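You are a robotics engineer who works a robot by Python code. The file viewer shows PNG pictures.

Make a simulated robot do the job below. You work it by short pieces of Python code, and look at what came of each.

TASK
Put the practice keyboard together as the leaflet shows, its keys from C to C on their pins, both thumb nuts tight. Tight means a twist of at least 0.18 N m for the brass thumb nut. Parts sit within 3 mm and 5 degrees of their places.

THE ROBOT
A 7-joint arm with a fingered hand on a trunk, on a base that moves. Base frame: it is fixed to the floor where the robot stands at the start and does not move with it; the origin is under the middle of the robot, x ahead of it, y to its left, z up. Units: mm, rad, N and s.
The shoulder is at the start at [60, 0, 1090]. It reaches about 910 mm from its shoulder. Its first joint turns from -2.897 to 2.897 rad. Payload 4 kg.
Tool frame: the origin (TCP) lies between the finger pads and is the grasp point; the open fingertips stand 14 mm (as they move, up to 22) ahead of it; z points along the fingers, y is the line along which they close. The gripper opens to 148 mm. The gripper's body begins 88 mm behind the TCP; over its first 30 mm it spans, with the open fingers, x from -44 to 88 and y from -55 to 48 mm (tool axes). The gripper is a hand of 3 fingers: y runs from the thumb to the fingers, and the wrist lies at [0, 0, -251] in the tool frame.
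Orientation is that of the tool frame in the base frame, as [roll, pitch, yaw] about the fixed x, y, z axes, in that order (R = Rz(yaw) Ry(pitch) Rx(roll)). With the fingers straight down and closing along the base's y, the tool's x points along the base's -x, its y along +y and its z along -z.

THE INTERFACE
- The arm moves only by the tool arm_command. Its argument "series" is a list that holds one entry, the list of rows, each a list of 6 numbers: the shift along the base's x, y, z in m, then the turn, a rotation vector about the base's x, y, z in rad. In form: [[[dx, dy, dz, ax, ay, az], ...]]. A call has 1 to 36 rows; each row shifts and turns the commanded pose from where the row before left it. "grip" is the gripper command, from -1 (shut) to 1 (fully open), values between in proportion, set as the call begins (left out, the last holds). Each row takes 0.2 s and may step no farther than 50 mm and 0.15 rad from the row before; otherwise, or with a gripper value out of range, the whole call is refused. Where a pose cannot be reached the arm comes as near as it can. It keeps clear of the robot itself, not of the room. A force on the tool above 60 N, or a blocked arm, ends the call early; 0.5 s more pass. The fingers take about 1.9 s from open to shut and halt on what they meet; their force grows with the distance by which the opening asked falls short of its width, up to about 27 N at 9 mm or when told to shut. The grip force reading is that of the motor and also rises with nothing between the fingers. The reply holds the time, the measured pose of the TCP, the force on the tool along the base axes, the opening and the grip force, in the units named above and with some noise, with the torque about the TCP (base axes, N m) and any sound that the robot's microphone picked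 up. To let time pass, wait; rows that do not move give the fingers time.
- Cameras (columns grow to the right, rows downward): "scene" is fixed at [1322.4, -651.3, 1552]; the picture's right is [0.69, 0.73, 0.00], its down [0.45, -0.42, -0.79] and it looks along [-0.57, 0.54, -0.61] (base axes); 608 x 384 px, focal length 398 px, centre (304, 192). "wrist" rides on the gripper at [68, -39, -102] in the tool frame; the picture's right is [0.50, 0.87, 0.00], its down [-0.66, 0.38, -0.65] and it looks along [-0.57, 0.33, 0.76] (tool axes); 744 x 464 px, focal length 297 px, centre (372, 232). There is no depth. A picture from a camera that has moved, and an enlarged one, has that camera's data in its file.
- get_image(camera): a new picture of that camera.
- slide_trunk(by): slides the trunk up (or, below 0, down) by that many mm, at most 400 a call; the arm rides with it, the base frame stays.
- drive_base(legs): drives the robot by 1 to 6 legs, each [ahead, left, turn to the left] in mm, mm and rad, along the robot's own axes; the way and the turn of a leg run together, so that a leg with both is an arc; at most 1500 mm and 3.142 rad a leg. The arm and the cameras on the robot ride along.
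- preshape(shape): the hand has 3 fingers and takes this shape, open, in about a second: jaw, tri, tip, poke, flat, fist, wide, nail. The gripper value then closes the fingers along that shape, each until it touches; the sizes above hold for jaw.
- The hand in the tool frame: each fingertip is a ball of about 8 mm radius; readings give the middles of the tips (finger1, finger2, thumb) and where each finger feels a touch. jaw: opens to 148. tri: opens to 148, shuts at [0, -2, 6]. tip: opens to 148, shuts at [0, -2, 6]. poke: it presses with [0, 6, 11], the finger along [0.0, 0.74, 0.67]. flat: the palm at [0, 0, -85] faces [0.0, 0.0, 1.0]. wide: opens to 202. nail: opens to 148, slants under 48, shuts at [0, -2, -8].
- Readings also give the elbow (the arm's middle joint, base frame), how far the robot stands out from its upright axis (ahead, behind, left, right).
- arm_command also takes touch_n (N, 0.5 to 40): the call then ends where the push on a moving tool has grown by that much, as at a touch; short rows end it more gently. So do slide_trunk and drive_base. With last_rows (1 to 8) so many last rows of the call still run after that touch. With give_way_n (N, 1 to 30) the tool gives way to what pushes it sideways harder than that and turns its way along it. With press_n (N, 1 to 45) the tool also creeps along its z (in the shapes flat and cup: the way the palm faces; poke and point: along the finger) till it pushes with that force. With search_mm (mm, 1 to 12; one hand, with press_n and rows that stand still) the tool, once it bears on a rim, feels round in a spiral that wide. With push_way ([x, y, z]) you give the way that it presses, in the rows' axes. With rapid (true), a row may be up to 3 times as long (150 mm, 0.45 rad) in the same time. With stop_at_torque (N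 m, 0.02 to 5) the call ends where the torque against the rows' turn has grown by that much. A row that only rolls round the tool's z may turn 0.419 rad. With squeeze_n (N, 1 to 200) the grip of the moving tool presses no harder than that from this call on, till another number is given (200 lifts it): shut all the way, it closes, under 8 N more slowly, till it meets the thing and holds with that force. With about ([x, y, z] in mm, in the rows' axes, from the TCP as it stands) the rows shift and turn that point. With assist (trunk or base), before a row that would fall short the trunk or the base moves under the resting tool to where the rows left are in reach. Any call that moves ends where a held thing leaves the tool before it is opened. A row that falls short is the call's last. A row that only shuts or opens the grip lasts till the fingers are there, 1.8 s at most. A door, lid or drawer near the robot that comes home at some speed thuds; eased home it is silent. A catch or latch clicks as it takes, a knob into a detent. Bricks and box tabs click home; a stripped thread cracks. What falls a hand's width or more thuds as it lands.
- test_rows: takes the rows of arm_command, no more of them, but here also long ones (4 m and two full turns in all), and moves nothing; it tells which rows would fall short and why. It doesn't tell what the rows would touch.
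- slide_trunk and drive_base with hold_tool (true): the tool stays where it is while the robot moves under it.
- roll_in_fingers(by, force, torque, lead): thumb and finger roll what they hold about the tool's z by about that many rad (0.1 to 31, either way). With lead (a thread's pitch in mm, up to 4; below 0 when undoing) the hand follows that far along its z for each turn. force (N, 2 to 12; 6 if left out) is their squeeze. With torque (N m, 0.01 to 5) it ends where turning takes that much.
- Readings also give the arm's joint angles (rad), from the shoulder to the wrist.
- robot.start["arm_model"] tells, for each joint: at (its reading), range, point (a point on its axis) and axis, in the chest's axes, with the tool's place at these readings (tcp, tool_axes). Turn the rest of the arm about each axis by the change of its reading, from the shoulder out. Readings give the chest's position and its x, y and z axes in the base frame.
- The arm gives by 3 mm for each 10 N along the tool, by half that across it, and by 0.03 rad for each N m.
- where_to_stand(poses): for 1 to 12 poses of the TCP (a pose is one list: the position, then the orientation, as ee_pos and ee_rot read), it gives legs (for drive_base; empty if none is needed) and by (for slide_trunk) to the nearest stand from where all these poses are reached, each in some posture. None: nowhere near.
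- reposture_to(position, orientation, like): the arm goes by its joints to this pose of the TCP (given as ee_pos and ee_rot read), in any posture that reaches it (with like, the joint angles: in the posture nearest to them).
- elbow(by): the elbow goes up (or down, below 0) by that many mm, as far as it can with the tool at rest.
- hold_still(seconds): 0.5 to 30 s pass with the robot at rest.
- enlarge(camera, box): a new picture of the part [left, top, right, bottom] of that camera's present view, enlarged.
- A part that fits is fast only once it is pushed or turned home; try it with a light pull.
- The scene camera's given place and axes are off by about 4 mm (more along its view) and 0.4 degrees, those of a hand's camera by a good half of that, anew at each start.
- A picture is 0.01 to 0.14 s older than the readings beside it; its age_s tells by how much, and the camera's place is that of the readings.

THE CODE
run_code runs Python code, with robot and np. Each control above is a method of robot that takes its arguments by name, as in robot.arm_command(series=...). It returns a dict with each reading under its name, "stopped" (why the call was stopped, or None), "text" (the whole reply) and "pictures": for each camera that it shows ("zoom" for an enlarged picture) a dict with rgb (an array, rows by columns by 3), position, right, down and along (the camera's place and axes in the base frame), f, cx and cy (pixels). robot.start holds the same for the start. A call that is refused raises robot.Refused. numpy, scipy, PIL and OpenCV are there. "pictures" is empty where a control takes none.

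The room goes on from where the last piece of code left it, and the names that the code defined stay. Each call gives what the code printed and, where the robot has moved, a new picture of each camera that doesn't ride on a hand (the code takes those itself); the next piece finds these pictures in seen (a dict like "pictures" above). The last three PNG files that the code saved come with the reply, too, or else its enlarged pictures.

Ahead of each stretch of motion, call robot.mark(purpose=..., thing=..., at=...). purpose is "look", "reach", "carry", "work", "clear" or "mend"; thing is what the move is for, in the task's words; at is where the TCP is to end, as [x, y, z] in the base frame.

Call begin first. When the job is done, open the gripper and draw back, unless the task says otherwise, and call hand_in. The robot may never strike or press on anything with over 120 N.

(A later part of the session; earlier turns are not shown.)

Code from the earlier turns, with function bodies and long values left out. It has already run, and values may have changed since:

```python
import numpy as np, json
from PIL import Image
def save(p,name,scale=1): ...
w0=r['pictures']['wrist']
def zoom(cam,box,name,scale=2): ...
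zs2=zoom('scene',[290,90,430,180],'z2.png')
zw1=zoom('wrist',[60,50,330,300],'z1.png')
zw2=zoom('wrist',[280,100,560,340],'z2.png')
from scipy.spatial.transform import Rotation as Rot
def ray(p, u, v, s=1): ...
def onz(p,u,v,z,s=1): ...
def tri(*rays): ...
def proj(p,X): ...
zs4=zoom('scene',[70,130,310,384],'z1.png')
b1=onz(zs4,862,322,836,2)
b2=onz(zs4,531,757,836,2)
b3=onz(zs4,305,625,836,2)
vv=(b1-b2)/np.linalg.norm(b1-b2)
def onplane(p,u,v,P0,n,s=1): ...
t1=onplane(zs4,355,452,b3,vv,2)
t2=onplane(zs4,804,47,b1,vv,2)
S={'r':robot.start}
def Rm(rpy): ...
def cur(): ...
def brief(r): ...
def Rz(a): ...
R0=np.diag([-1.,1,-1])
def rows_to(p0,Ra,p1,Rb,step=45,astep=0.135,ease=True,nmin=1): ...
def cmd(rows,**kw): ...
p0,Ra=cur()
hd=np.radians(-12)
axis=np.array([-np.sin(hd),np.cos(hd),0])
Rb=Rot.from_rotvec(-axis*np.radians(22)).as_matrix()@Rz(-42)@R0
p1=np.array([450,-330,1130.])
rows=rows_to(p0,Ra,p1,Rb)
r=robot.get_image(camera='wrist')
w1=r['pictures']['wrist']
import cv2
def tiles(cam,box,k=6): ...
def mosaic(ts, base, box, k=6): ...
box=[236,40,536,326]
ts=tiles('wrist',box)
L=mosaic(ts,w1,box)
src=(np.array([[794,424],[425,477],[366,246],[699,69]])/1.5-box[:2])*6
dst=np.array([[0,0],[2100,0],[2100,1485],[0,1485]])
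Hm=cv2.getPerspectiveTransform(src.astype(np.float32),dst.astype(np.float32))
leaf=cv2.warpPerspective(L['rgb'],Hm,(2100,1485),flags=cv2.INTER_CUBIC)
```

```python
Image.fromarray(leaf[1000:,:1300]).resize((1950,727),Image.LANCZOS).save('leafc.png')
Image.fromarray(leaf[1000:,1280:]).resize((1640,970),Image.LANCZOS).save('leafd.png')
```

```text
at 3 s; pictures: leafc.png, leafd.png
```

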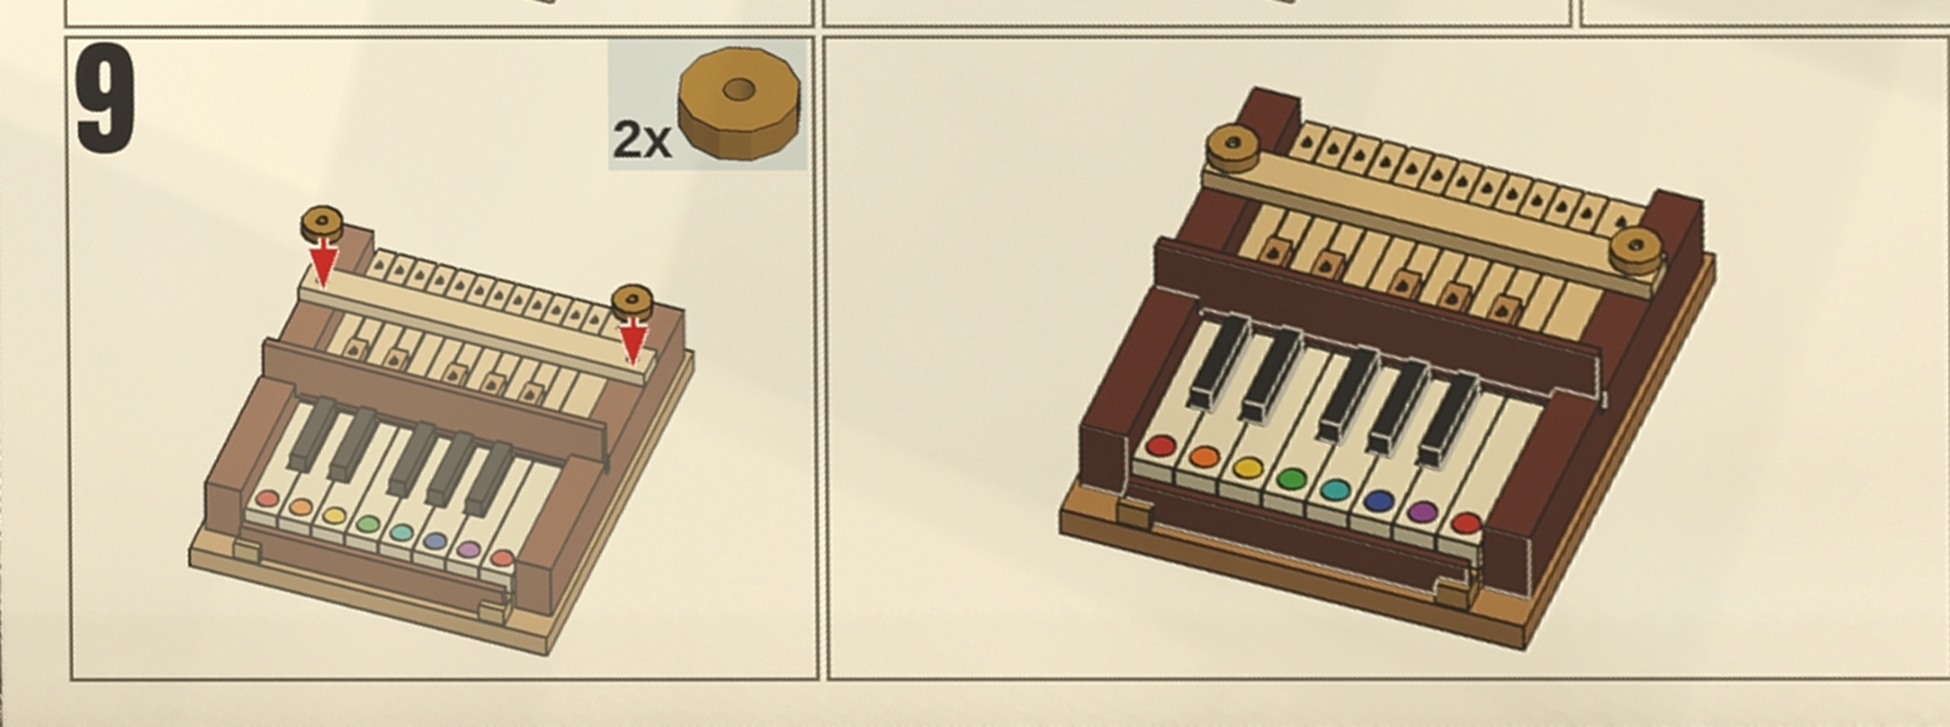

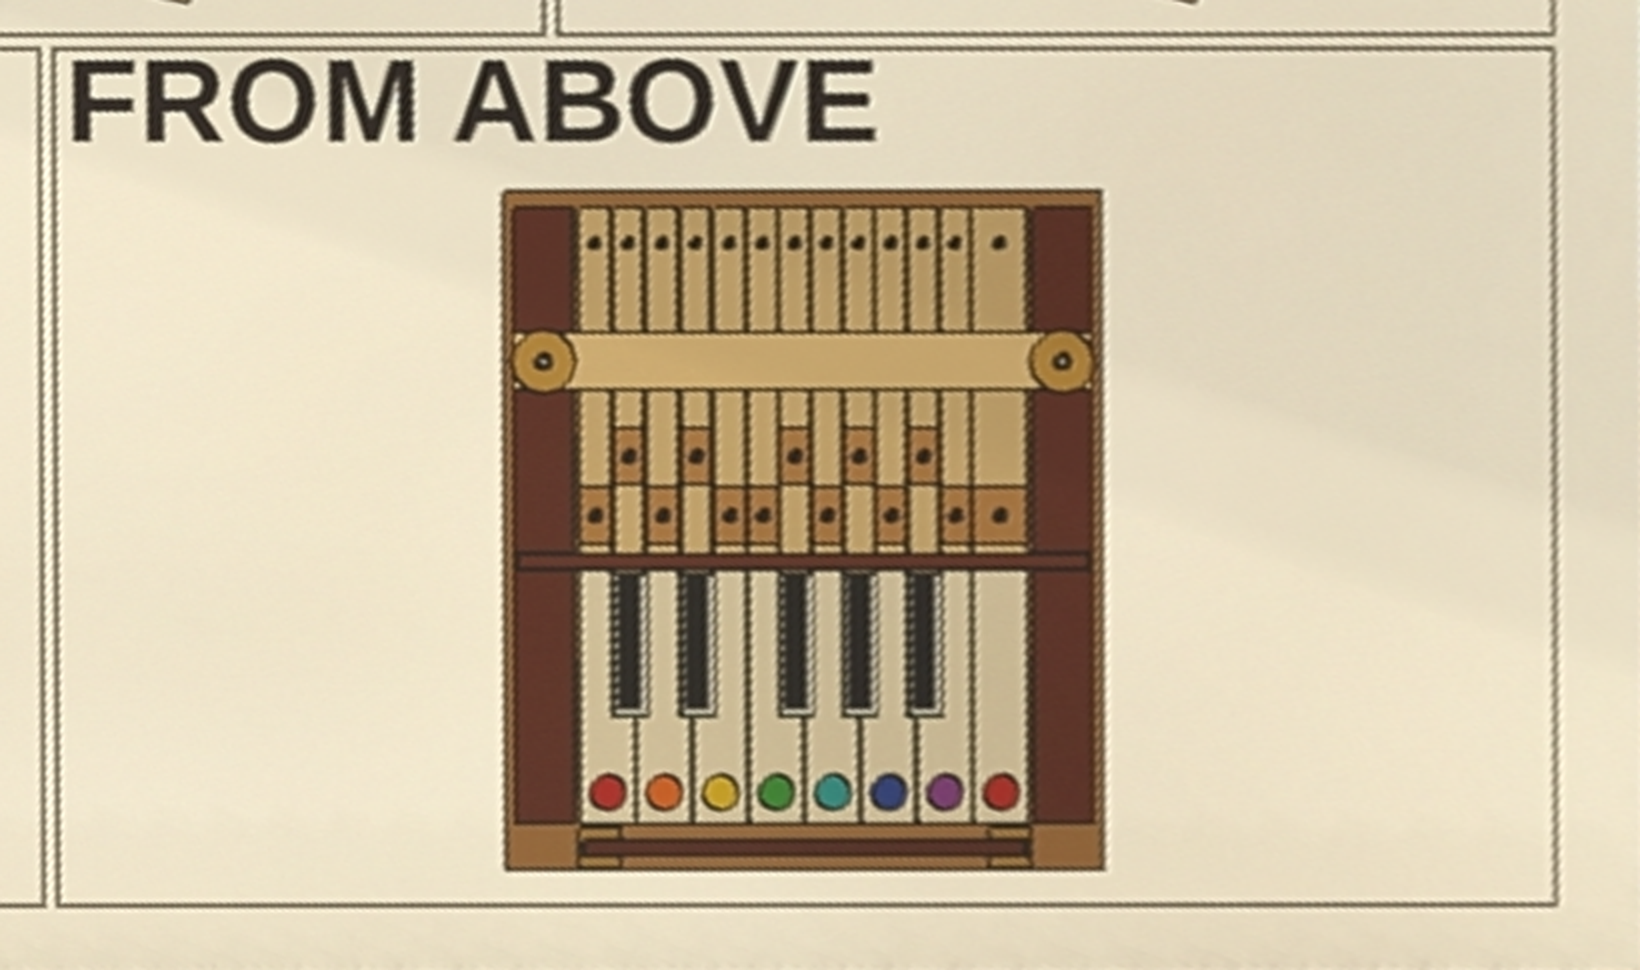

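```python
sbox=[236,85,432,266]
r=robot.get_image(camera='scene'); s1=r['pictures']['scene']
SM=mosaic(tiles('scene',sbox),s1,sbox)
box=[496,0,744,200]
W1M=mosaic(tiles('wrist',box),w1,box); save(W1M,'w1m.png')
save(SM,'sm.png',1.5)
# noise of readings
ps=[];
for i in range(12):
    r=robot.get_image(camera='wrist'); p=r['pictures']['wrist']; ps.append(np.r_[p['position'],np.array(p['along'])*1000])
ps=np.array(ps); print(ps.mean(0),ps.std(0)); print(r.keys()); print(r['text'])
```

```text
[ 339.3 -307.5 1197.5  867.  -187.1 -461.8] [0. 0. 0. 0. 0. 0.]
dict_keys(['stopped', 'text', 'taken', 'pictures'])
taken
at 3 s; pictures: w1m.png, sm.png
```

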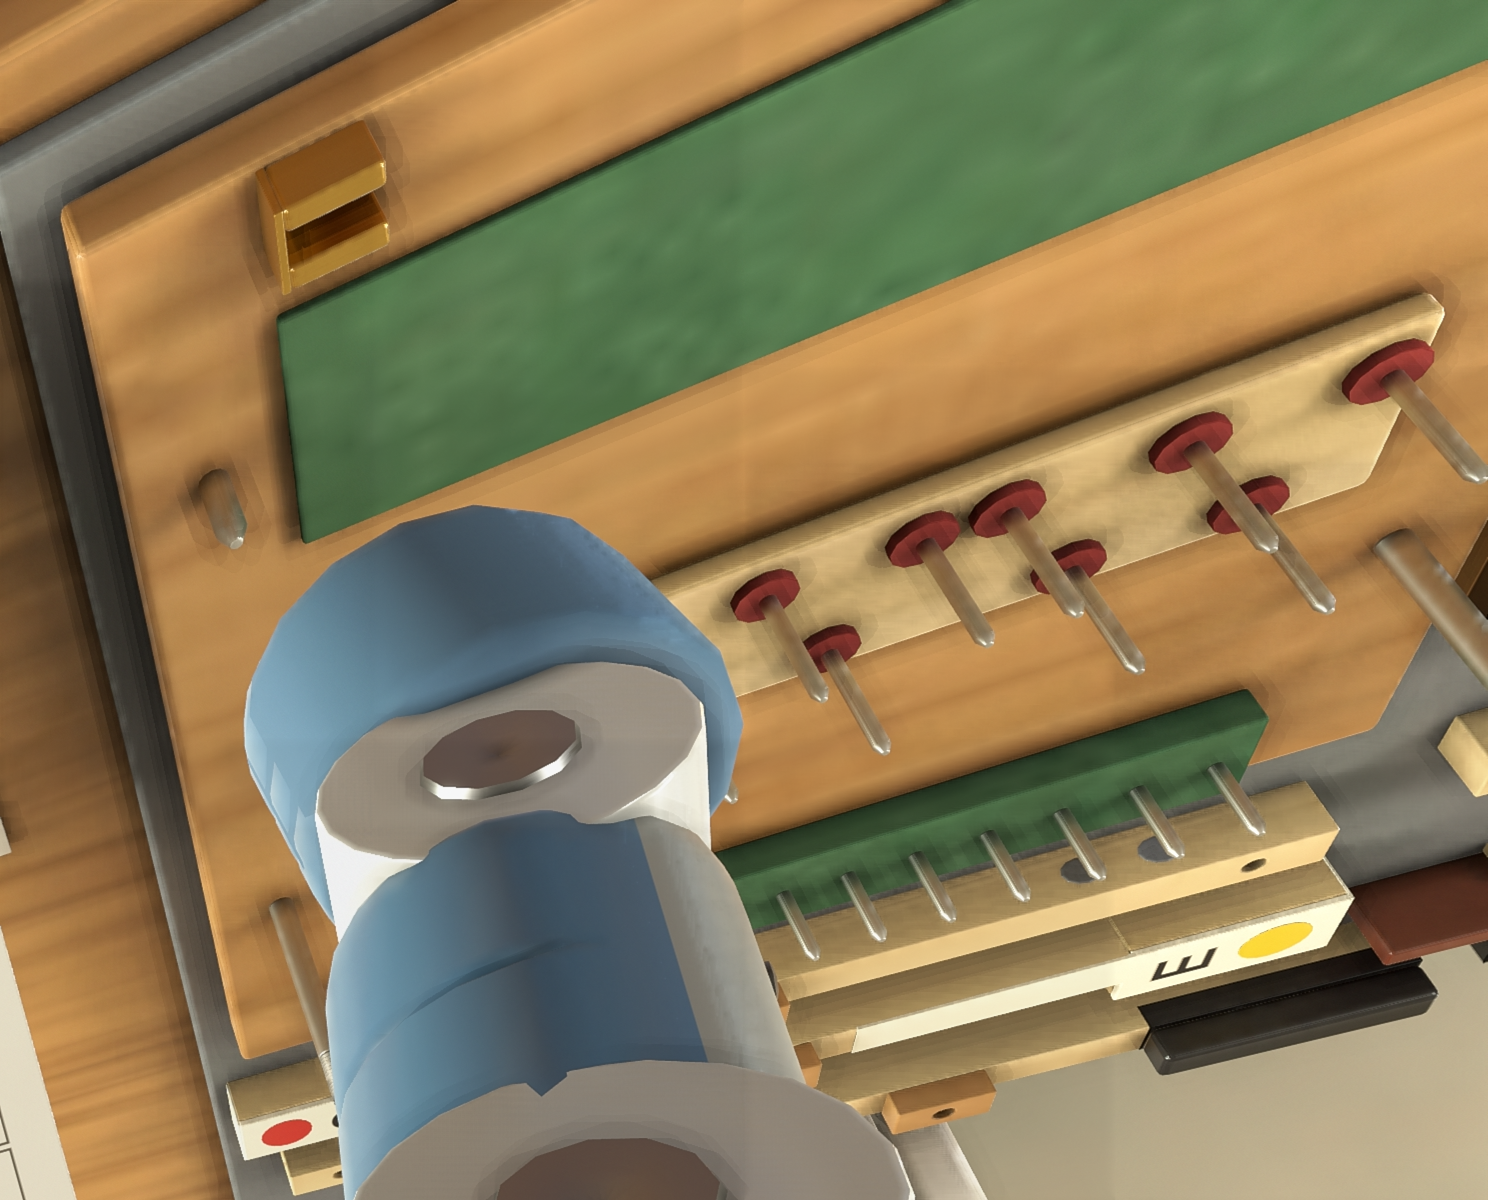

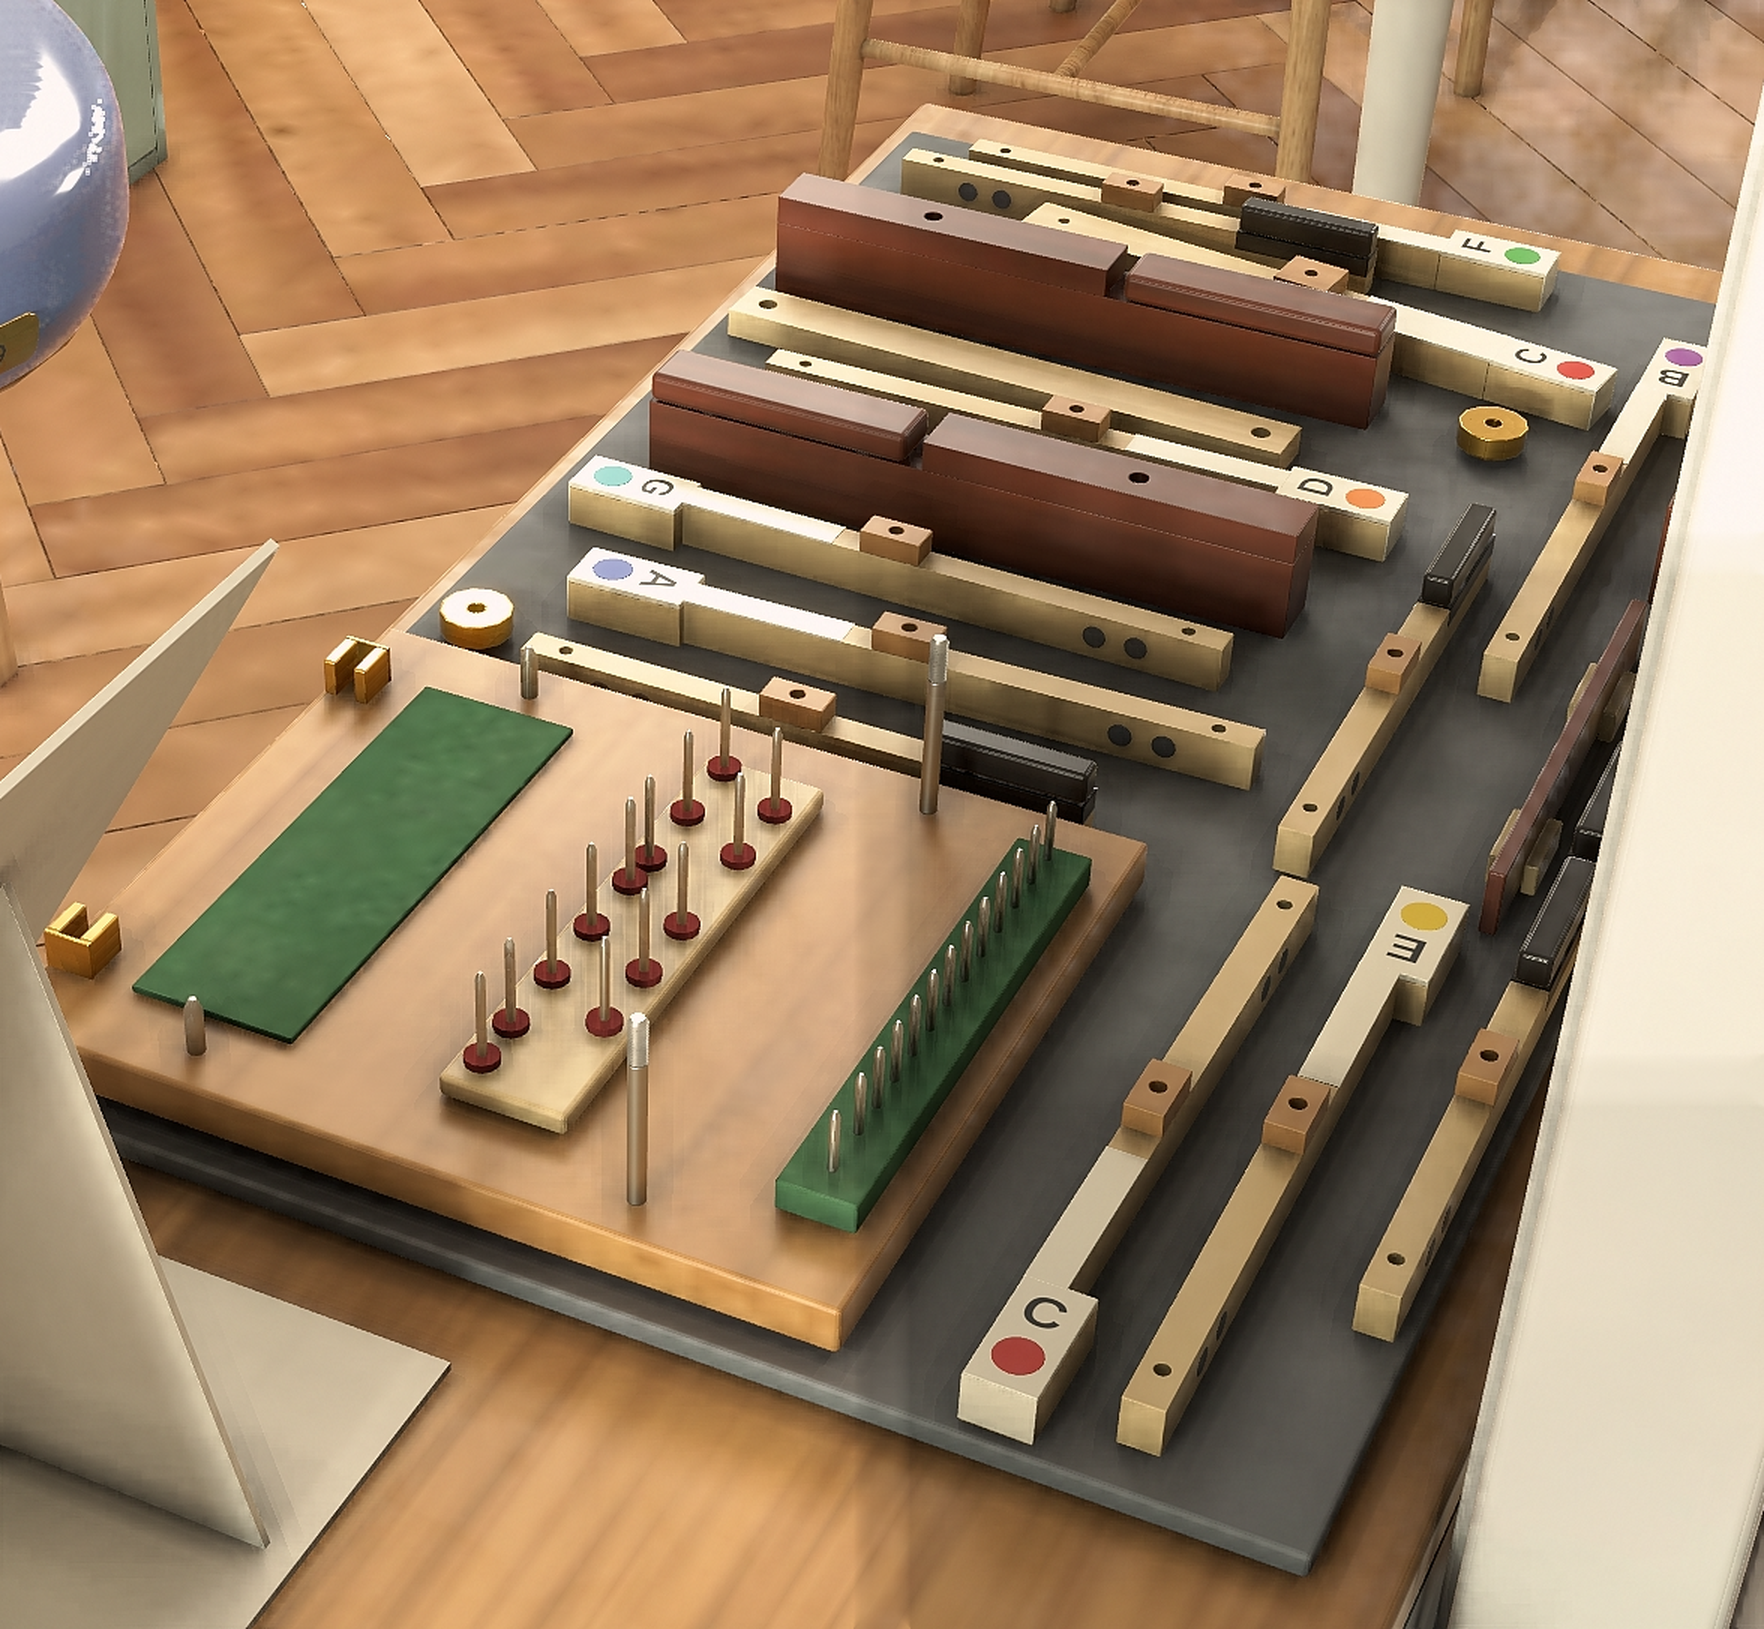

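```python
from scipy.optimize import least_squares
# camera mount from data
def camR(p): return np.array([p['right'],p['down'],p['along']]).T
for p,r in ((w0,robot.start),(w1,S['r'])):
    Rt=Rm(r['ee_rot']); print(Rt.T@(p['position']-np.array(r['ee_pos'])), (Rt.T@camR(p)).T.ravel()*100)
names=['C','C#','D','D#','E','F','F#','G','G#','A','A#','B','C2']
obs=[] # (pic, name, u, v)
def add(p,s,d):
    for k,(u,v) in d.items(): obs.append((p,k,u/s,v/s))
def dd(prefix,ks,pts): return {prefix+k:q for k,q in zip(ks,pts)}
wh=['C','D','E','F','G','A','B','C2'];bl=['C#','D#','F#','G#','A#']
add(SM,1.5,dd('tip_',wh+bl,[(725,689),(688,731),(650,776),(630,798),(591,843),(551,890),(510,938),(480,971),(778,728),(741,773),(683,843),(644,888),(605,936)]))
add(SM,1.5,dd('pun_',wh+bl,[(724,766),(687,809),(649,854),(630,877),(591,923),(552,971),(511,1020),(481,1054),(774,808),(737,853),(682,923),(643,970),(604,1019)]))
add(SM,1.5,dd('rear_',names,[(1052,801),(1036,825),(1019,849),(1002,872),(985,897),(968,921),(951,945),(934,969),(916,995),(898,1020),(880,1047),(861,1073),(835,1110)]))
add(SM,1.5,{'studT_L':(939,636),'studB_L':(928,810),'studT_R':(639,1016),'studB_R':(636,1200),'dowT_L':(529,648),'dowB_L':(529,695),'dowT_R':(193,997),'dowB_R':(196,1050)})
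add(W1M,1,dd('pun_',['C','D','E','F','G','C#','D#','F#'],[(1391,374),(1193,444),(1010,511),(924,541),(766,598),(1250,507),(1070,568),(832,651)]))
add(W1M,1,dd('tip_',['C','D','E','F','G','C#','D#','F#'],[(1481,479),(1272,549),(1078,613),(988,642),(823,698),(1329,609),(1138,670),(885,750)]))
add(W1M,1,dd('rear_',names[:7],[(1261,832),(1179,855),(1100,877),(1024,898),(951,918),(881,938),(813,958)]))
add(W1M,1,{'dowT_R':(236,543),'dowB_R':(215,484),'studB_L':(1392,542),'studB_R':(282,906)})
add(zw1,2,dd('pun_',['C','D','E','F','G','C#','D#','F#','G#'],[(979,605),(908,596),(835,586),(800,580),(730,571),(948,646),(879,637),(777,624),(710,616)]))
add(zw1,2,{'studT_L':(1005,822),'studB_L':(1041,712),'dowT_L':(1021,443),'dowB_L':(1033,418),'dowT_R':(352,338),'dowB_R':(393,317)})
GK=['x','y','z','yaw','pitch','aw','ab','ar','hp','ht','hr','as','ad','bs','hs','hd']
g0=dict(x=650,y=-20,z=855,yaw=20,pitch=13.7,aw=0,ab=22,ar=106,hp=10,ht=40,hr=35,ad=-90,bs=107,hs=68,hd=18); g0['as']=60
def bkey(k,g):
    i=names.index(k); P=g['pitch']; W=12*P*8/7
    return W/2-(i+.5)*P if i<12 else -W/2+12*P/14
def fpt(n,g):
    t,k=n.split('_')
    if t in('tip','pun','rear'):
        b=bkey(k,g); a=g['ar'] if t=='rear' else (g['ab'] if '#' in k else 0.)
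        return np.array([a,b,{'tip':g['ht'],'pun':g['hp'],'rear':g['hr']}[t]])
    b=g['bs']*(1 if k=='L' else -1)
    return np.array([g['as'] if t[:4]=='stud' else g['ad'],b,{'studT':g['hs'],'dowT':g['hd']}.get(t,0.)])
def F2B(q,g): return np.array([g['x'],g['y'],g['z']])+np.asarray(q)@Rz(g['yaw']).T
def corr(p,e):
    R=camR(p); q=dict(p); q['position']=np.array(p['position'])+R@e[:3]; R2=R@Rot.from_rotvec(np.array(e[3:6])/1000).as_matrix()
    q['right'],q['down'],q['along']=R2.T; return q
def isscene(p): return p['position'][0]>1250
def res(x):
    g=dict(zip(GK,x[:16])); es=x[16:22]; ew=x[22:28]; out=[]
    for p,k,u,v in obs:
        q=corr(p,es if isscene(p) else ew); out+=list((proj(q,F2B(fpt(k,g),g))[0]-[u,v])/1.0)
    return np.r_[out,es[:3]/4,es[3:]/6,ew[:3]/2,ew[3:]/3.5,g['aw']]
sol=least_squares(res,np.r_[[g0[k] for k in GK],np.zeros(12)])
G=dict(zip(GK,sol.x[:16])); ES=sol.x[16:22]; EW=sol.x[22:28]
print({k:round(v,2) for k,v in G.items()}); print(ES,EW,np.sqrt(np.mean(sol.fun**2)))
print(np.sqrt(np.diag(np.linalg.inv(sol.jac.T@sol.jac))))
def ortho(p,zrel,arng,brng,k=2.0,g=None):
    g=g or G
    aa=np.arange(arng[1],arng[0],-1/k)-.5/k; bb=np.arange(brng[1],brng[0],-1/k)-.5/k
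    B,A=np.meshgrid(bb,aa); X=F2B(np.stack([A.ravel(),B.ravel(),np.full(A.size,zrel)],1),g)
    uv=proj(p,X)-.5
    img=cv2.remap(np.asarray(p['rgb']).astype(np.uint8),uv[:,0].reshape(A.shape).astype(np.float32),uv[:,1].reshape(A.shape).astype(np.float32),cv2.INTER_CUBIC)
    return img
def grid(img,arng,brng,k,st=50):
    img=img.copy()
    for a in range(int(np.ceil(arng[0]/st))*st,int(arng[1])+1,st):
        y=int(round((arng[1]-a)*k)); cv2.line(img,(0,y),(14,y),(0,255,255),1); cv2.putText(img,str(a),(16,y+4),0,.45,(0,255,255),1)
        for b in range(int(np.ceil(brng[0]/st))*st,int(brng[1])+1,st):
            x=int(round((brng[1]-b)*k)); cv2.drawMarker(img,(x,y),(0,255,255),cv2.MARKER_CROSS,5)
    for b in range(int(np.ceil(brng[0]/st))*st,int(brng[1])+1,st):
        x=int(round((brng[1]-b)*k)); cv2.line(img,(x,0),(x,14),(0,255,255),1); cv2.putText(img,str(b),(x-12,28),0,.45,(0,255,255),1)
    return img
ar,br=(-180,330),(-180,720)
Image.fromarray(grid(ortho(corr(SM,ES),3,ar,br,2),ar,br,2)).save('o1.png')
Image.fromarray(grid(ortho(corr(zw2,EW),3,ar,br,2),ar,br,2)).save('o2.png')
```

```text
[  66.92  -40.   -103.4 ] [ 50.01  86.6    0.07 -65.57  37.92 -65.29 -56.56  32.6   75.75]
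[  66.83  -38.29 -103.99] [ 49.85  86.69   0.15 -65.54  37.81 -65.37 -56.73  32.49  75.67]
{'x': np.float64(667.83), 'y': np.float64(-28.4), 'z': np.float64(849.33), 'yaw': np.float64(19.85), 'pitch': np.float64(13.91), 'aw': np.float64(0.0), 'ab': np.float64(25.13), 'ar': np.float64(115.72), 'hp': np.float64(9.21), 'ht': np.float64(40.51), 'hr': np.float64(31.79), 'as': np.float64(64.9), 'ad': np.float64(-85.34), 'bs': np.float64(108.93), 'hs': np.float64(67.5), 'hd': np.float64(18.95)}
[ 0.77  7.99 -2.4  -2.08  4.3  -2.81] [ 1.68 -0.62 -2.42 -5.7   0.39 -4.86] 1.5154906313000058
[1.66 1.64 1.9  0.12 0.04 1.   0.13 0.29 0.18 0.21 0.24 0.25 0.25 0.27 0.45 0.31 2.94 2.5  3.15 1.46 2.16 1.97 1.17 1.59 1.31 1.51 1.9  1.3 ]
at 3 s; pictures: o1.png, o2.png
```

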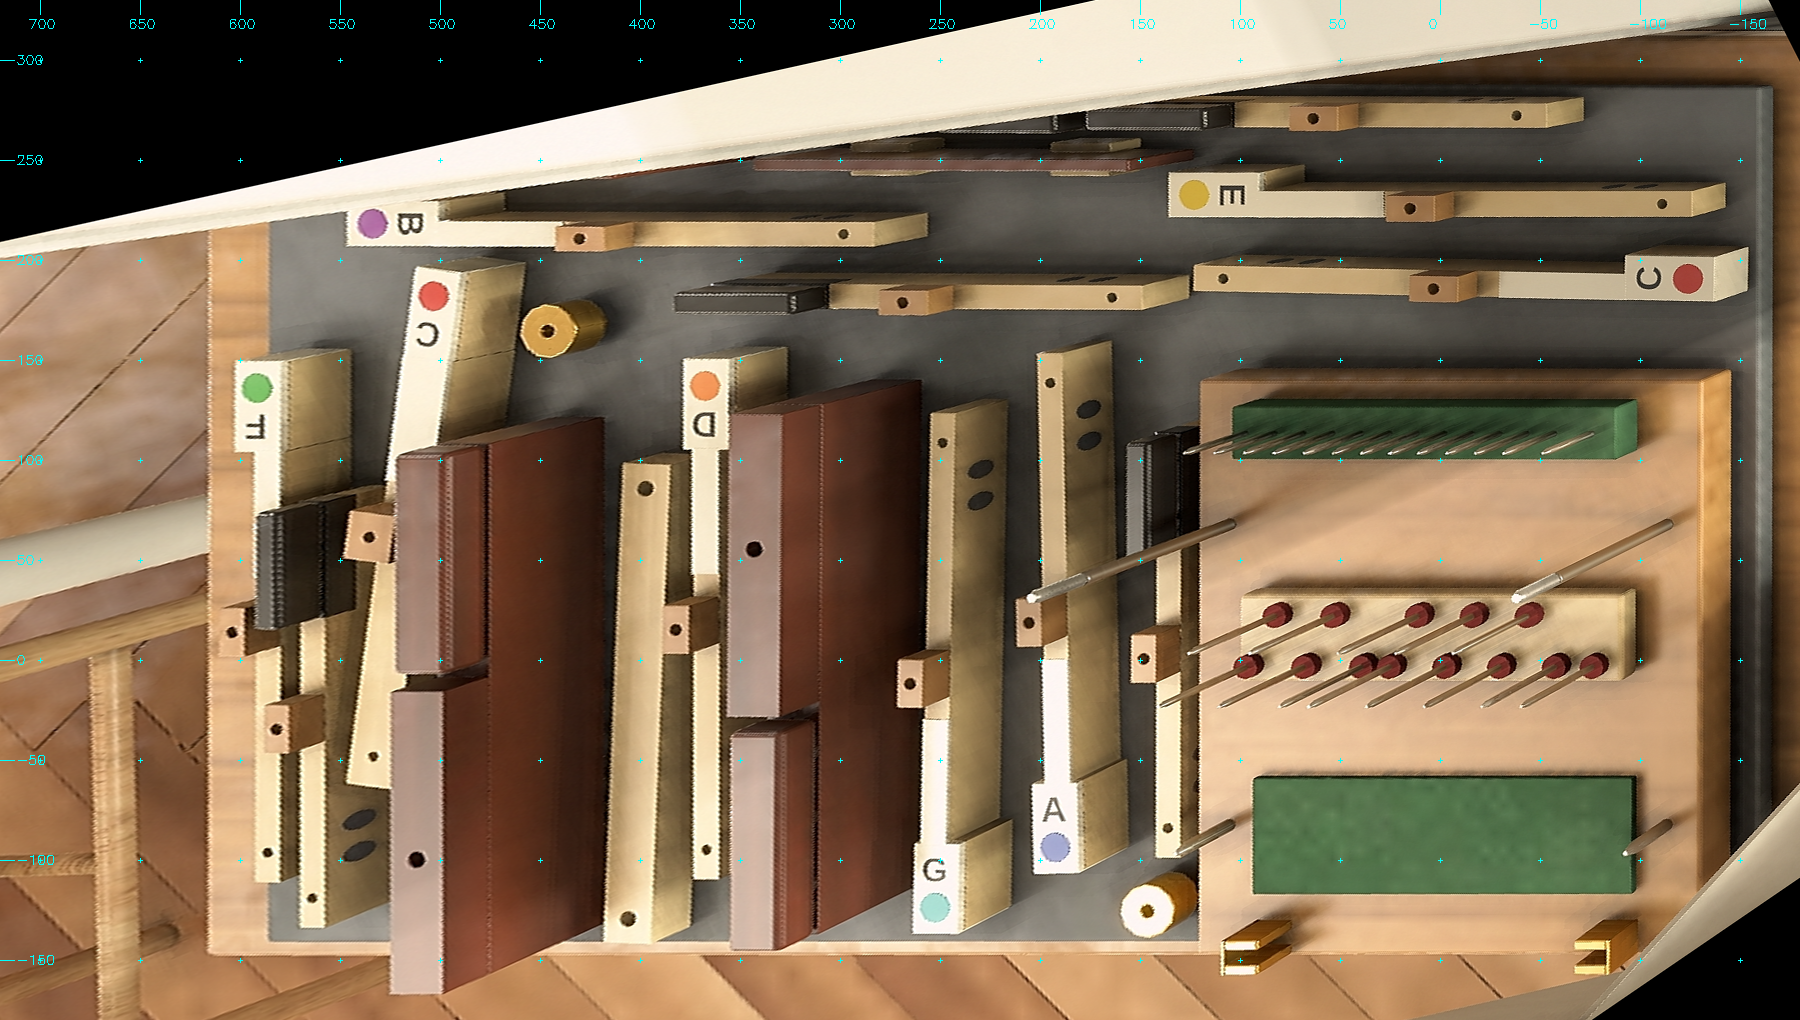

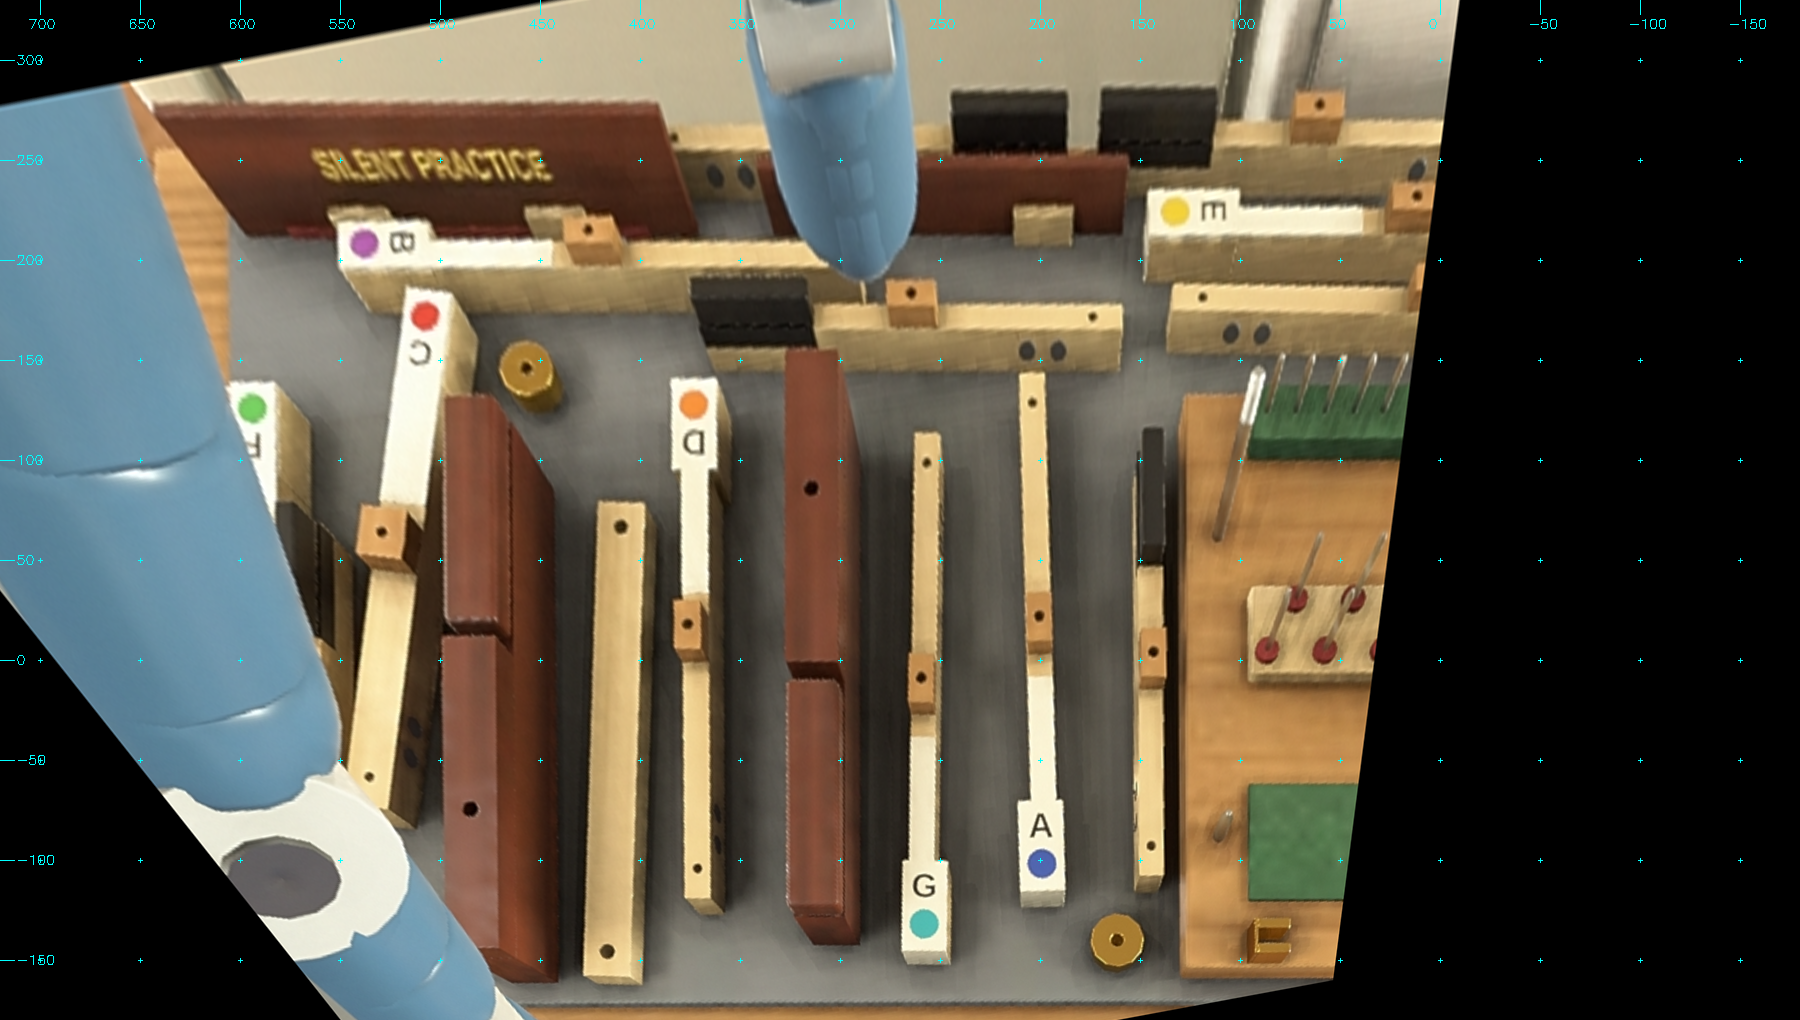

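```python
zr=zoom('scene',[100,0,300,260],'z1.png',2.5)
print(proj(s1,[[0,0,0],[285,0,0],[0,-261,0],[-285,0,0],[0,334,0],[0,-261,200],[-285,0,200],[0,0,900]]))
def B2F(X,g=None):
    g=g or G; return (np.asarray(X,float)-[g['x'],g['y'],g['z']])@Rz(g['yaw'])
def T(*a): # (pic,u,v,s)
    return tri(*[ray(corr(p,ES if isscene(p) else EW),u,v,s) for p,u,v,s in a])
for n,a in {'A dot':[(SM,613,569,1.5),(zw2,450,246,2)],'A hole':[(SM,1218,728,1.5),(zw2,402,671,2)],'A btn':[(SM,909,627,1.5),(zw2,418,507,2)],
 'G dot':[(SM,613,476,1.5),(zw2,631,197,2)],'G btn':[(SM,896,531,1.5),(zw2,569,471,2)],'G hole':[(SM,1188,632,1.5),(zw2,520,643,2)],
 'D dot':[(SM,1365,498,1.5),(zw2,741,711,2)],'nut1':[(SM,476,608,1.5),(zw2,350,123,2)],'nut2':[(SM,1493,423,1.5),(zw2,886,751,2)],
 'C hole':[(SM,1284,905,1.5),(W1M,1253,864,1),(zw2,224,718,2)],'C dot':[(SM,1018,1356,1.5),(W1M,286,1132,1)],'E dot':[(SM,1424,916,1.5),(W1M,1275,941,1),(zw2,252,772,2)],
 'K2 btn':[(SM,1489,1055,1.5),(W1M,943,1112,1),(zw2,118,814,2)],'cheek1':[(SM,1138,478,1.5),(zw2,646,641,2)],'cheek2':[(SM,933,216,1.5),(zw2,1156,426,2)],
 'rail':[(SM,767,304,1.5),(zw2,1081,237,2)],'rail2':[(SM,1260,433,1.5),(zw2,852,639,2)],'tablecorner':[(SM,926,104,1.5),(w0,1009,239,1.5)],'tablecorner2':[(zs4,245,665,2),(w1,338,240,1.5)]}.items():
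    X,e=T(*a); print(n,B2F(X),e)
print(B2F([0,0,0]))
```

```text
[[220.18 261.54]
 [253.96 294.16]
 [174.72 289.44]
 [191.36 233.71]
 [269.99 230.97]
 [165.91 261.16]
 [184.79 206.28]
 [189.56  99.87]]
A dot [-98.33 199.43  -2.6 ] [1.1, 1.1]
A hole [135.7  203.37  -3.01] [0.3, 0.3]
A btn [ 19.73 200.5    6.05] [0.7, 0.7]
G dot [-128.54  259.24   -2.41] [1.3, 1.3]
G btn [-10.56 259.43   5.6 ] [0.8, 0.8]
G hole [105.55 257.39  -3.42] [0.5, 0.5]
D dot [134.52 376.    -2.47] [0.7, 0.7]
nut1 [-134.97  160.61   -8.11] [1.1, 1.1]
nut2 [160.07 464.97  -8.41] [1.0, 1.0]
C hole [188.44 116.98  -3.22] [0.3, 0.4, 0.4]
C dot [ 188.94 -117.13   -2.53] [1.0, 1.0]
E dot [231.19 131.25  -2.35] [0.6, 0.2, 0.4]
K2 btn [271.2   61.04   6.02] [0.7, 0.4, 0.6]
cheek1 [ 65.08 308.55  22.95] [0.5, 0.5]
cheek2 [-85.67 471.17  22.74] [1.7, 1.7]
rail [-139.64  424.68   -9.13] [1.7, 1.7]
rail2 [ 79.69 416.72  -9.19] [0.8, 0.8]
tablecorner [-175.41  682.63  -33.94] [4.1, 4.1]
tablecorner2 [-175.34 -627.48  -35.24] [0.1, 0.1]
[-618.5   253.49 -849.33]
at 3 s; pictures: z1.png
```

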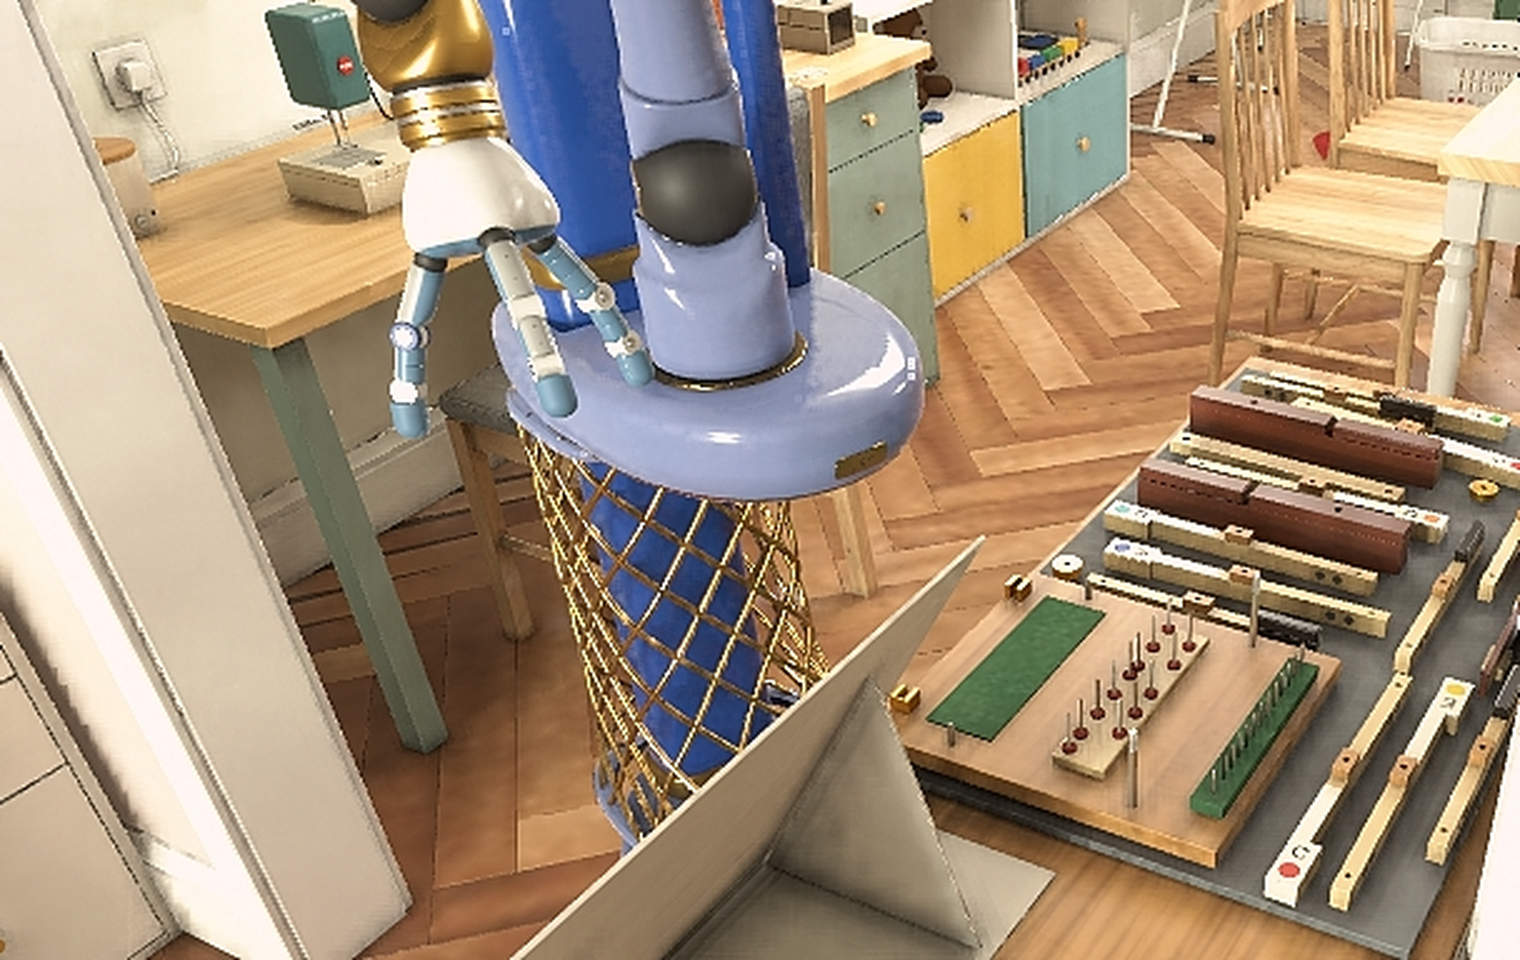

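```python
def RF(yaw,lean=0,pitch=0):
    # tool pointing down, turned by yaw (deg) in frame axes; lean>0 tilts fingers toward +a
    return Rz(G['yaw'])@Rot.from_euler('y',-lean,degrees=True).as_matrix()@Rz(yaw)@R0
def gr(w): return float(np.clip(-1+2*w/148,-1,1))
p0,Ra=cur()
p1=F2B([-240,40,220],G); Rb=RF(90)
rows=rows_to(p0,Ra,p1,Rb)
t=robot.test_rows(series=[rows]); print(t['text'],len(rows))
if 'every row' in t['text']:
    robot.mark(purpose='reach',thing='low C key',at=list(p1))
    r=cmd(rows,grip=gr(36)); print(r['text'],p1)
    w2=robot.get_image(camera='wrist')['pictures']['wrist']; save(w2,'w2.png',2)
    Rt=Rm(r['ee_rot']); print(Rt.T@(w2['position']-np.array(r['ee_pos'])), (Rt.T@camR(w2)).T.ravel()*100)
```

```text
every row is in reach
fingertips at the last pose, as now bent (base frame): [[418.0, -153.0, 1063.0], [370.0, -19.0, 1064.0], [510.0, -45.0, 1063.0]] 21
t 7.6 pos [433.1, -73.3, 1071.3] rot [3.14, -0.002, -1.233] F [0.5, 0.5, 0.1] M [-0.03, 0.01, 0.0] w 36.5 gf 0.0 stop None
t: 7.6
ee_pos: [433.1, -73.3, 1071.3]
ee_rot: [3.14, -0.002, -1.233]
wrist_force: [0.5, 0.5, 0.1]
moment: [-0.03, 0.01, 0.0]
width: 36.5
gripper_force: 0.0
shape: jaw
fingertips: [[22.0, 13.0, 6.0], [-22.7, 13.0, 6.4], [0.5, -25.9, 5.8]]
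joint angles: [1.384, 0.686, 1.677, 1.894, -0.696, 1.389, -3.007]
elbow: [133.0, -200.4, 1355.4]
joints allow a turn about the tool's z of: [6.283, -0.349]
trunk travel left (down, up): [-525.0, 65.0]
robot x, y, heading: [-0.3, 0.8, 0.003]
stands out: [518.0, 285.0, 334.0, 280.0]
chest position: [0.8, -0.6, 1089.9]
chest axes: [[1.0, 0.0, 0.0], [0.0, 1.0, 0.0], [0.0, 0.0, 1.0]] [ 428.51  -72.28 1069.33]
[  68.14  -39.36 -102.53] [ 50.09  86.55  -0.07 -65.44  37.83 -65.47 -56.65  32.84  75.59]
at 8 s; pictures: scene, w2.png
```

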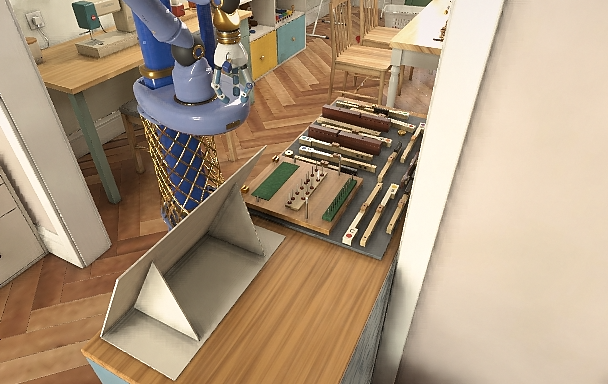

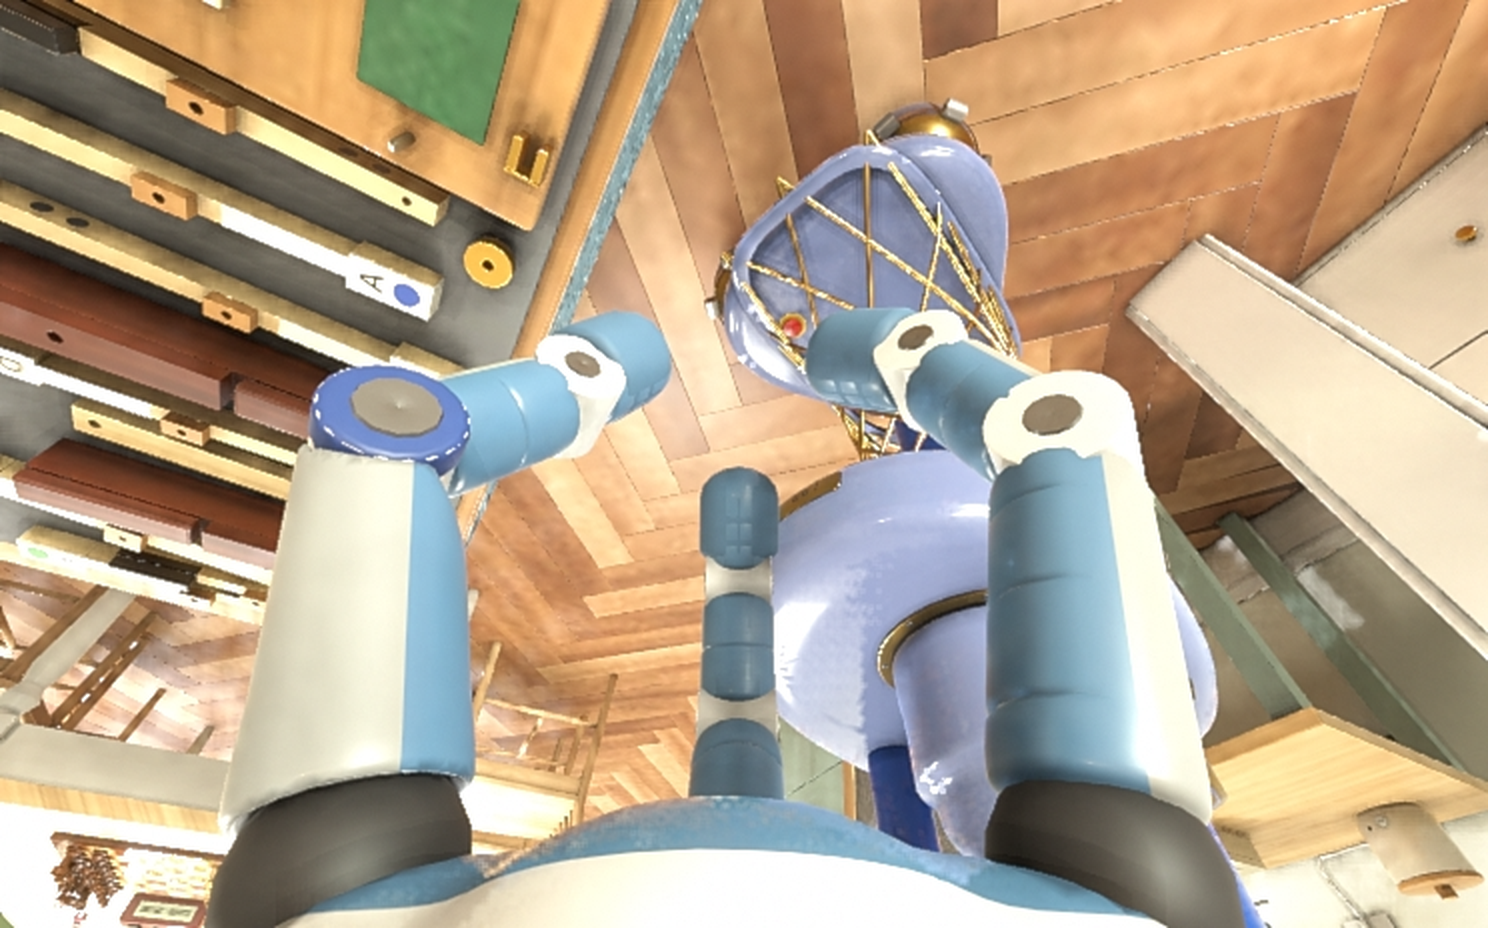

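```python
box=[248,0,620,232]
W2M=mosaic(tiles('wrist',box,4),w2,box,4); save(W2M,'w2m.png')
box=[0,0,372,232]
W2L=mosaic(tiles('wrist',box,4),w2,box,4); save(W2L,'w2l.png')
for z in (0,60,120):
    print(z,[onz(w2,u,v,z,2)[:2] for u,v in ((706,305),(716,270),(955,100),(880,125),(990,160))])
for z in (120,180,250):
    print(z,[onz(w2,u,v,z,2)[:2] for u,v in ((728,330),(735,245),(790,180),(870,140))])
zh=zoom('scene',[200,20,270,115],'z1.png',3)
```

```text
0 [array([110.65, 304.57]), array([153.39, 236.95]), array([ 108.79, -274.47]), array([ 159.85, -156.87]), array([ -18.11, -278.09])]
60 [array([130.19, 282.65]), array([170.74, 218.49]), array([ 128.43, -266.8 ]), array([ 176.88, -155.2 ]), array([   8.01, -270.23])]
120 [array([149.73, 260.73]), array([188.1 , 200.02]), array([ 148.06, -259.12]), array([ 193.9 , -153.54]), array([  34.13, -262.37])]
120 [array([ 83.08, 263.93]), array([199.97, 143.55]), array([221.93,   3.21]), array([ 186.14, -130.07])]
180 [array([106.41, 241.82]), array([216.65, 128.3 ]), array([237.36,  -4.05]), array([ 203.61, -129.74])]
250 [array([133.63, 216.04]), array([236.1 , 110.51]), array([255.36, -12.52]), array([ 223.98, -129.36])]
at 8 s; pictures: w2m.png, w2l.png, z1.png
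```

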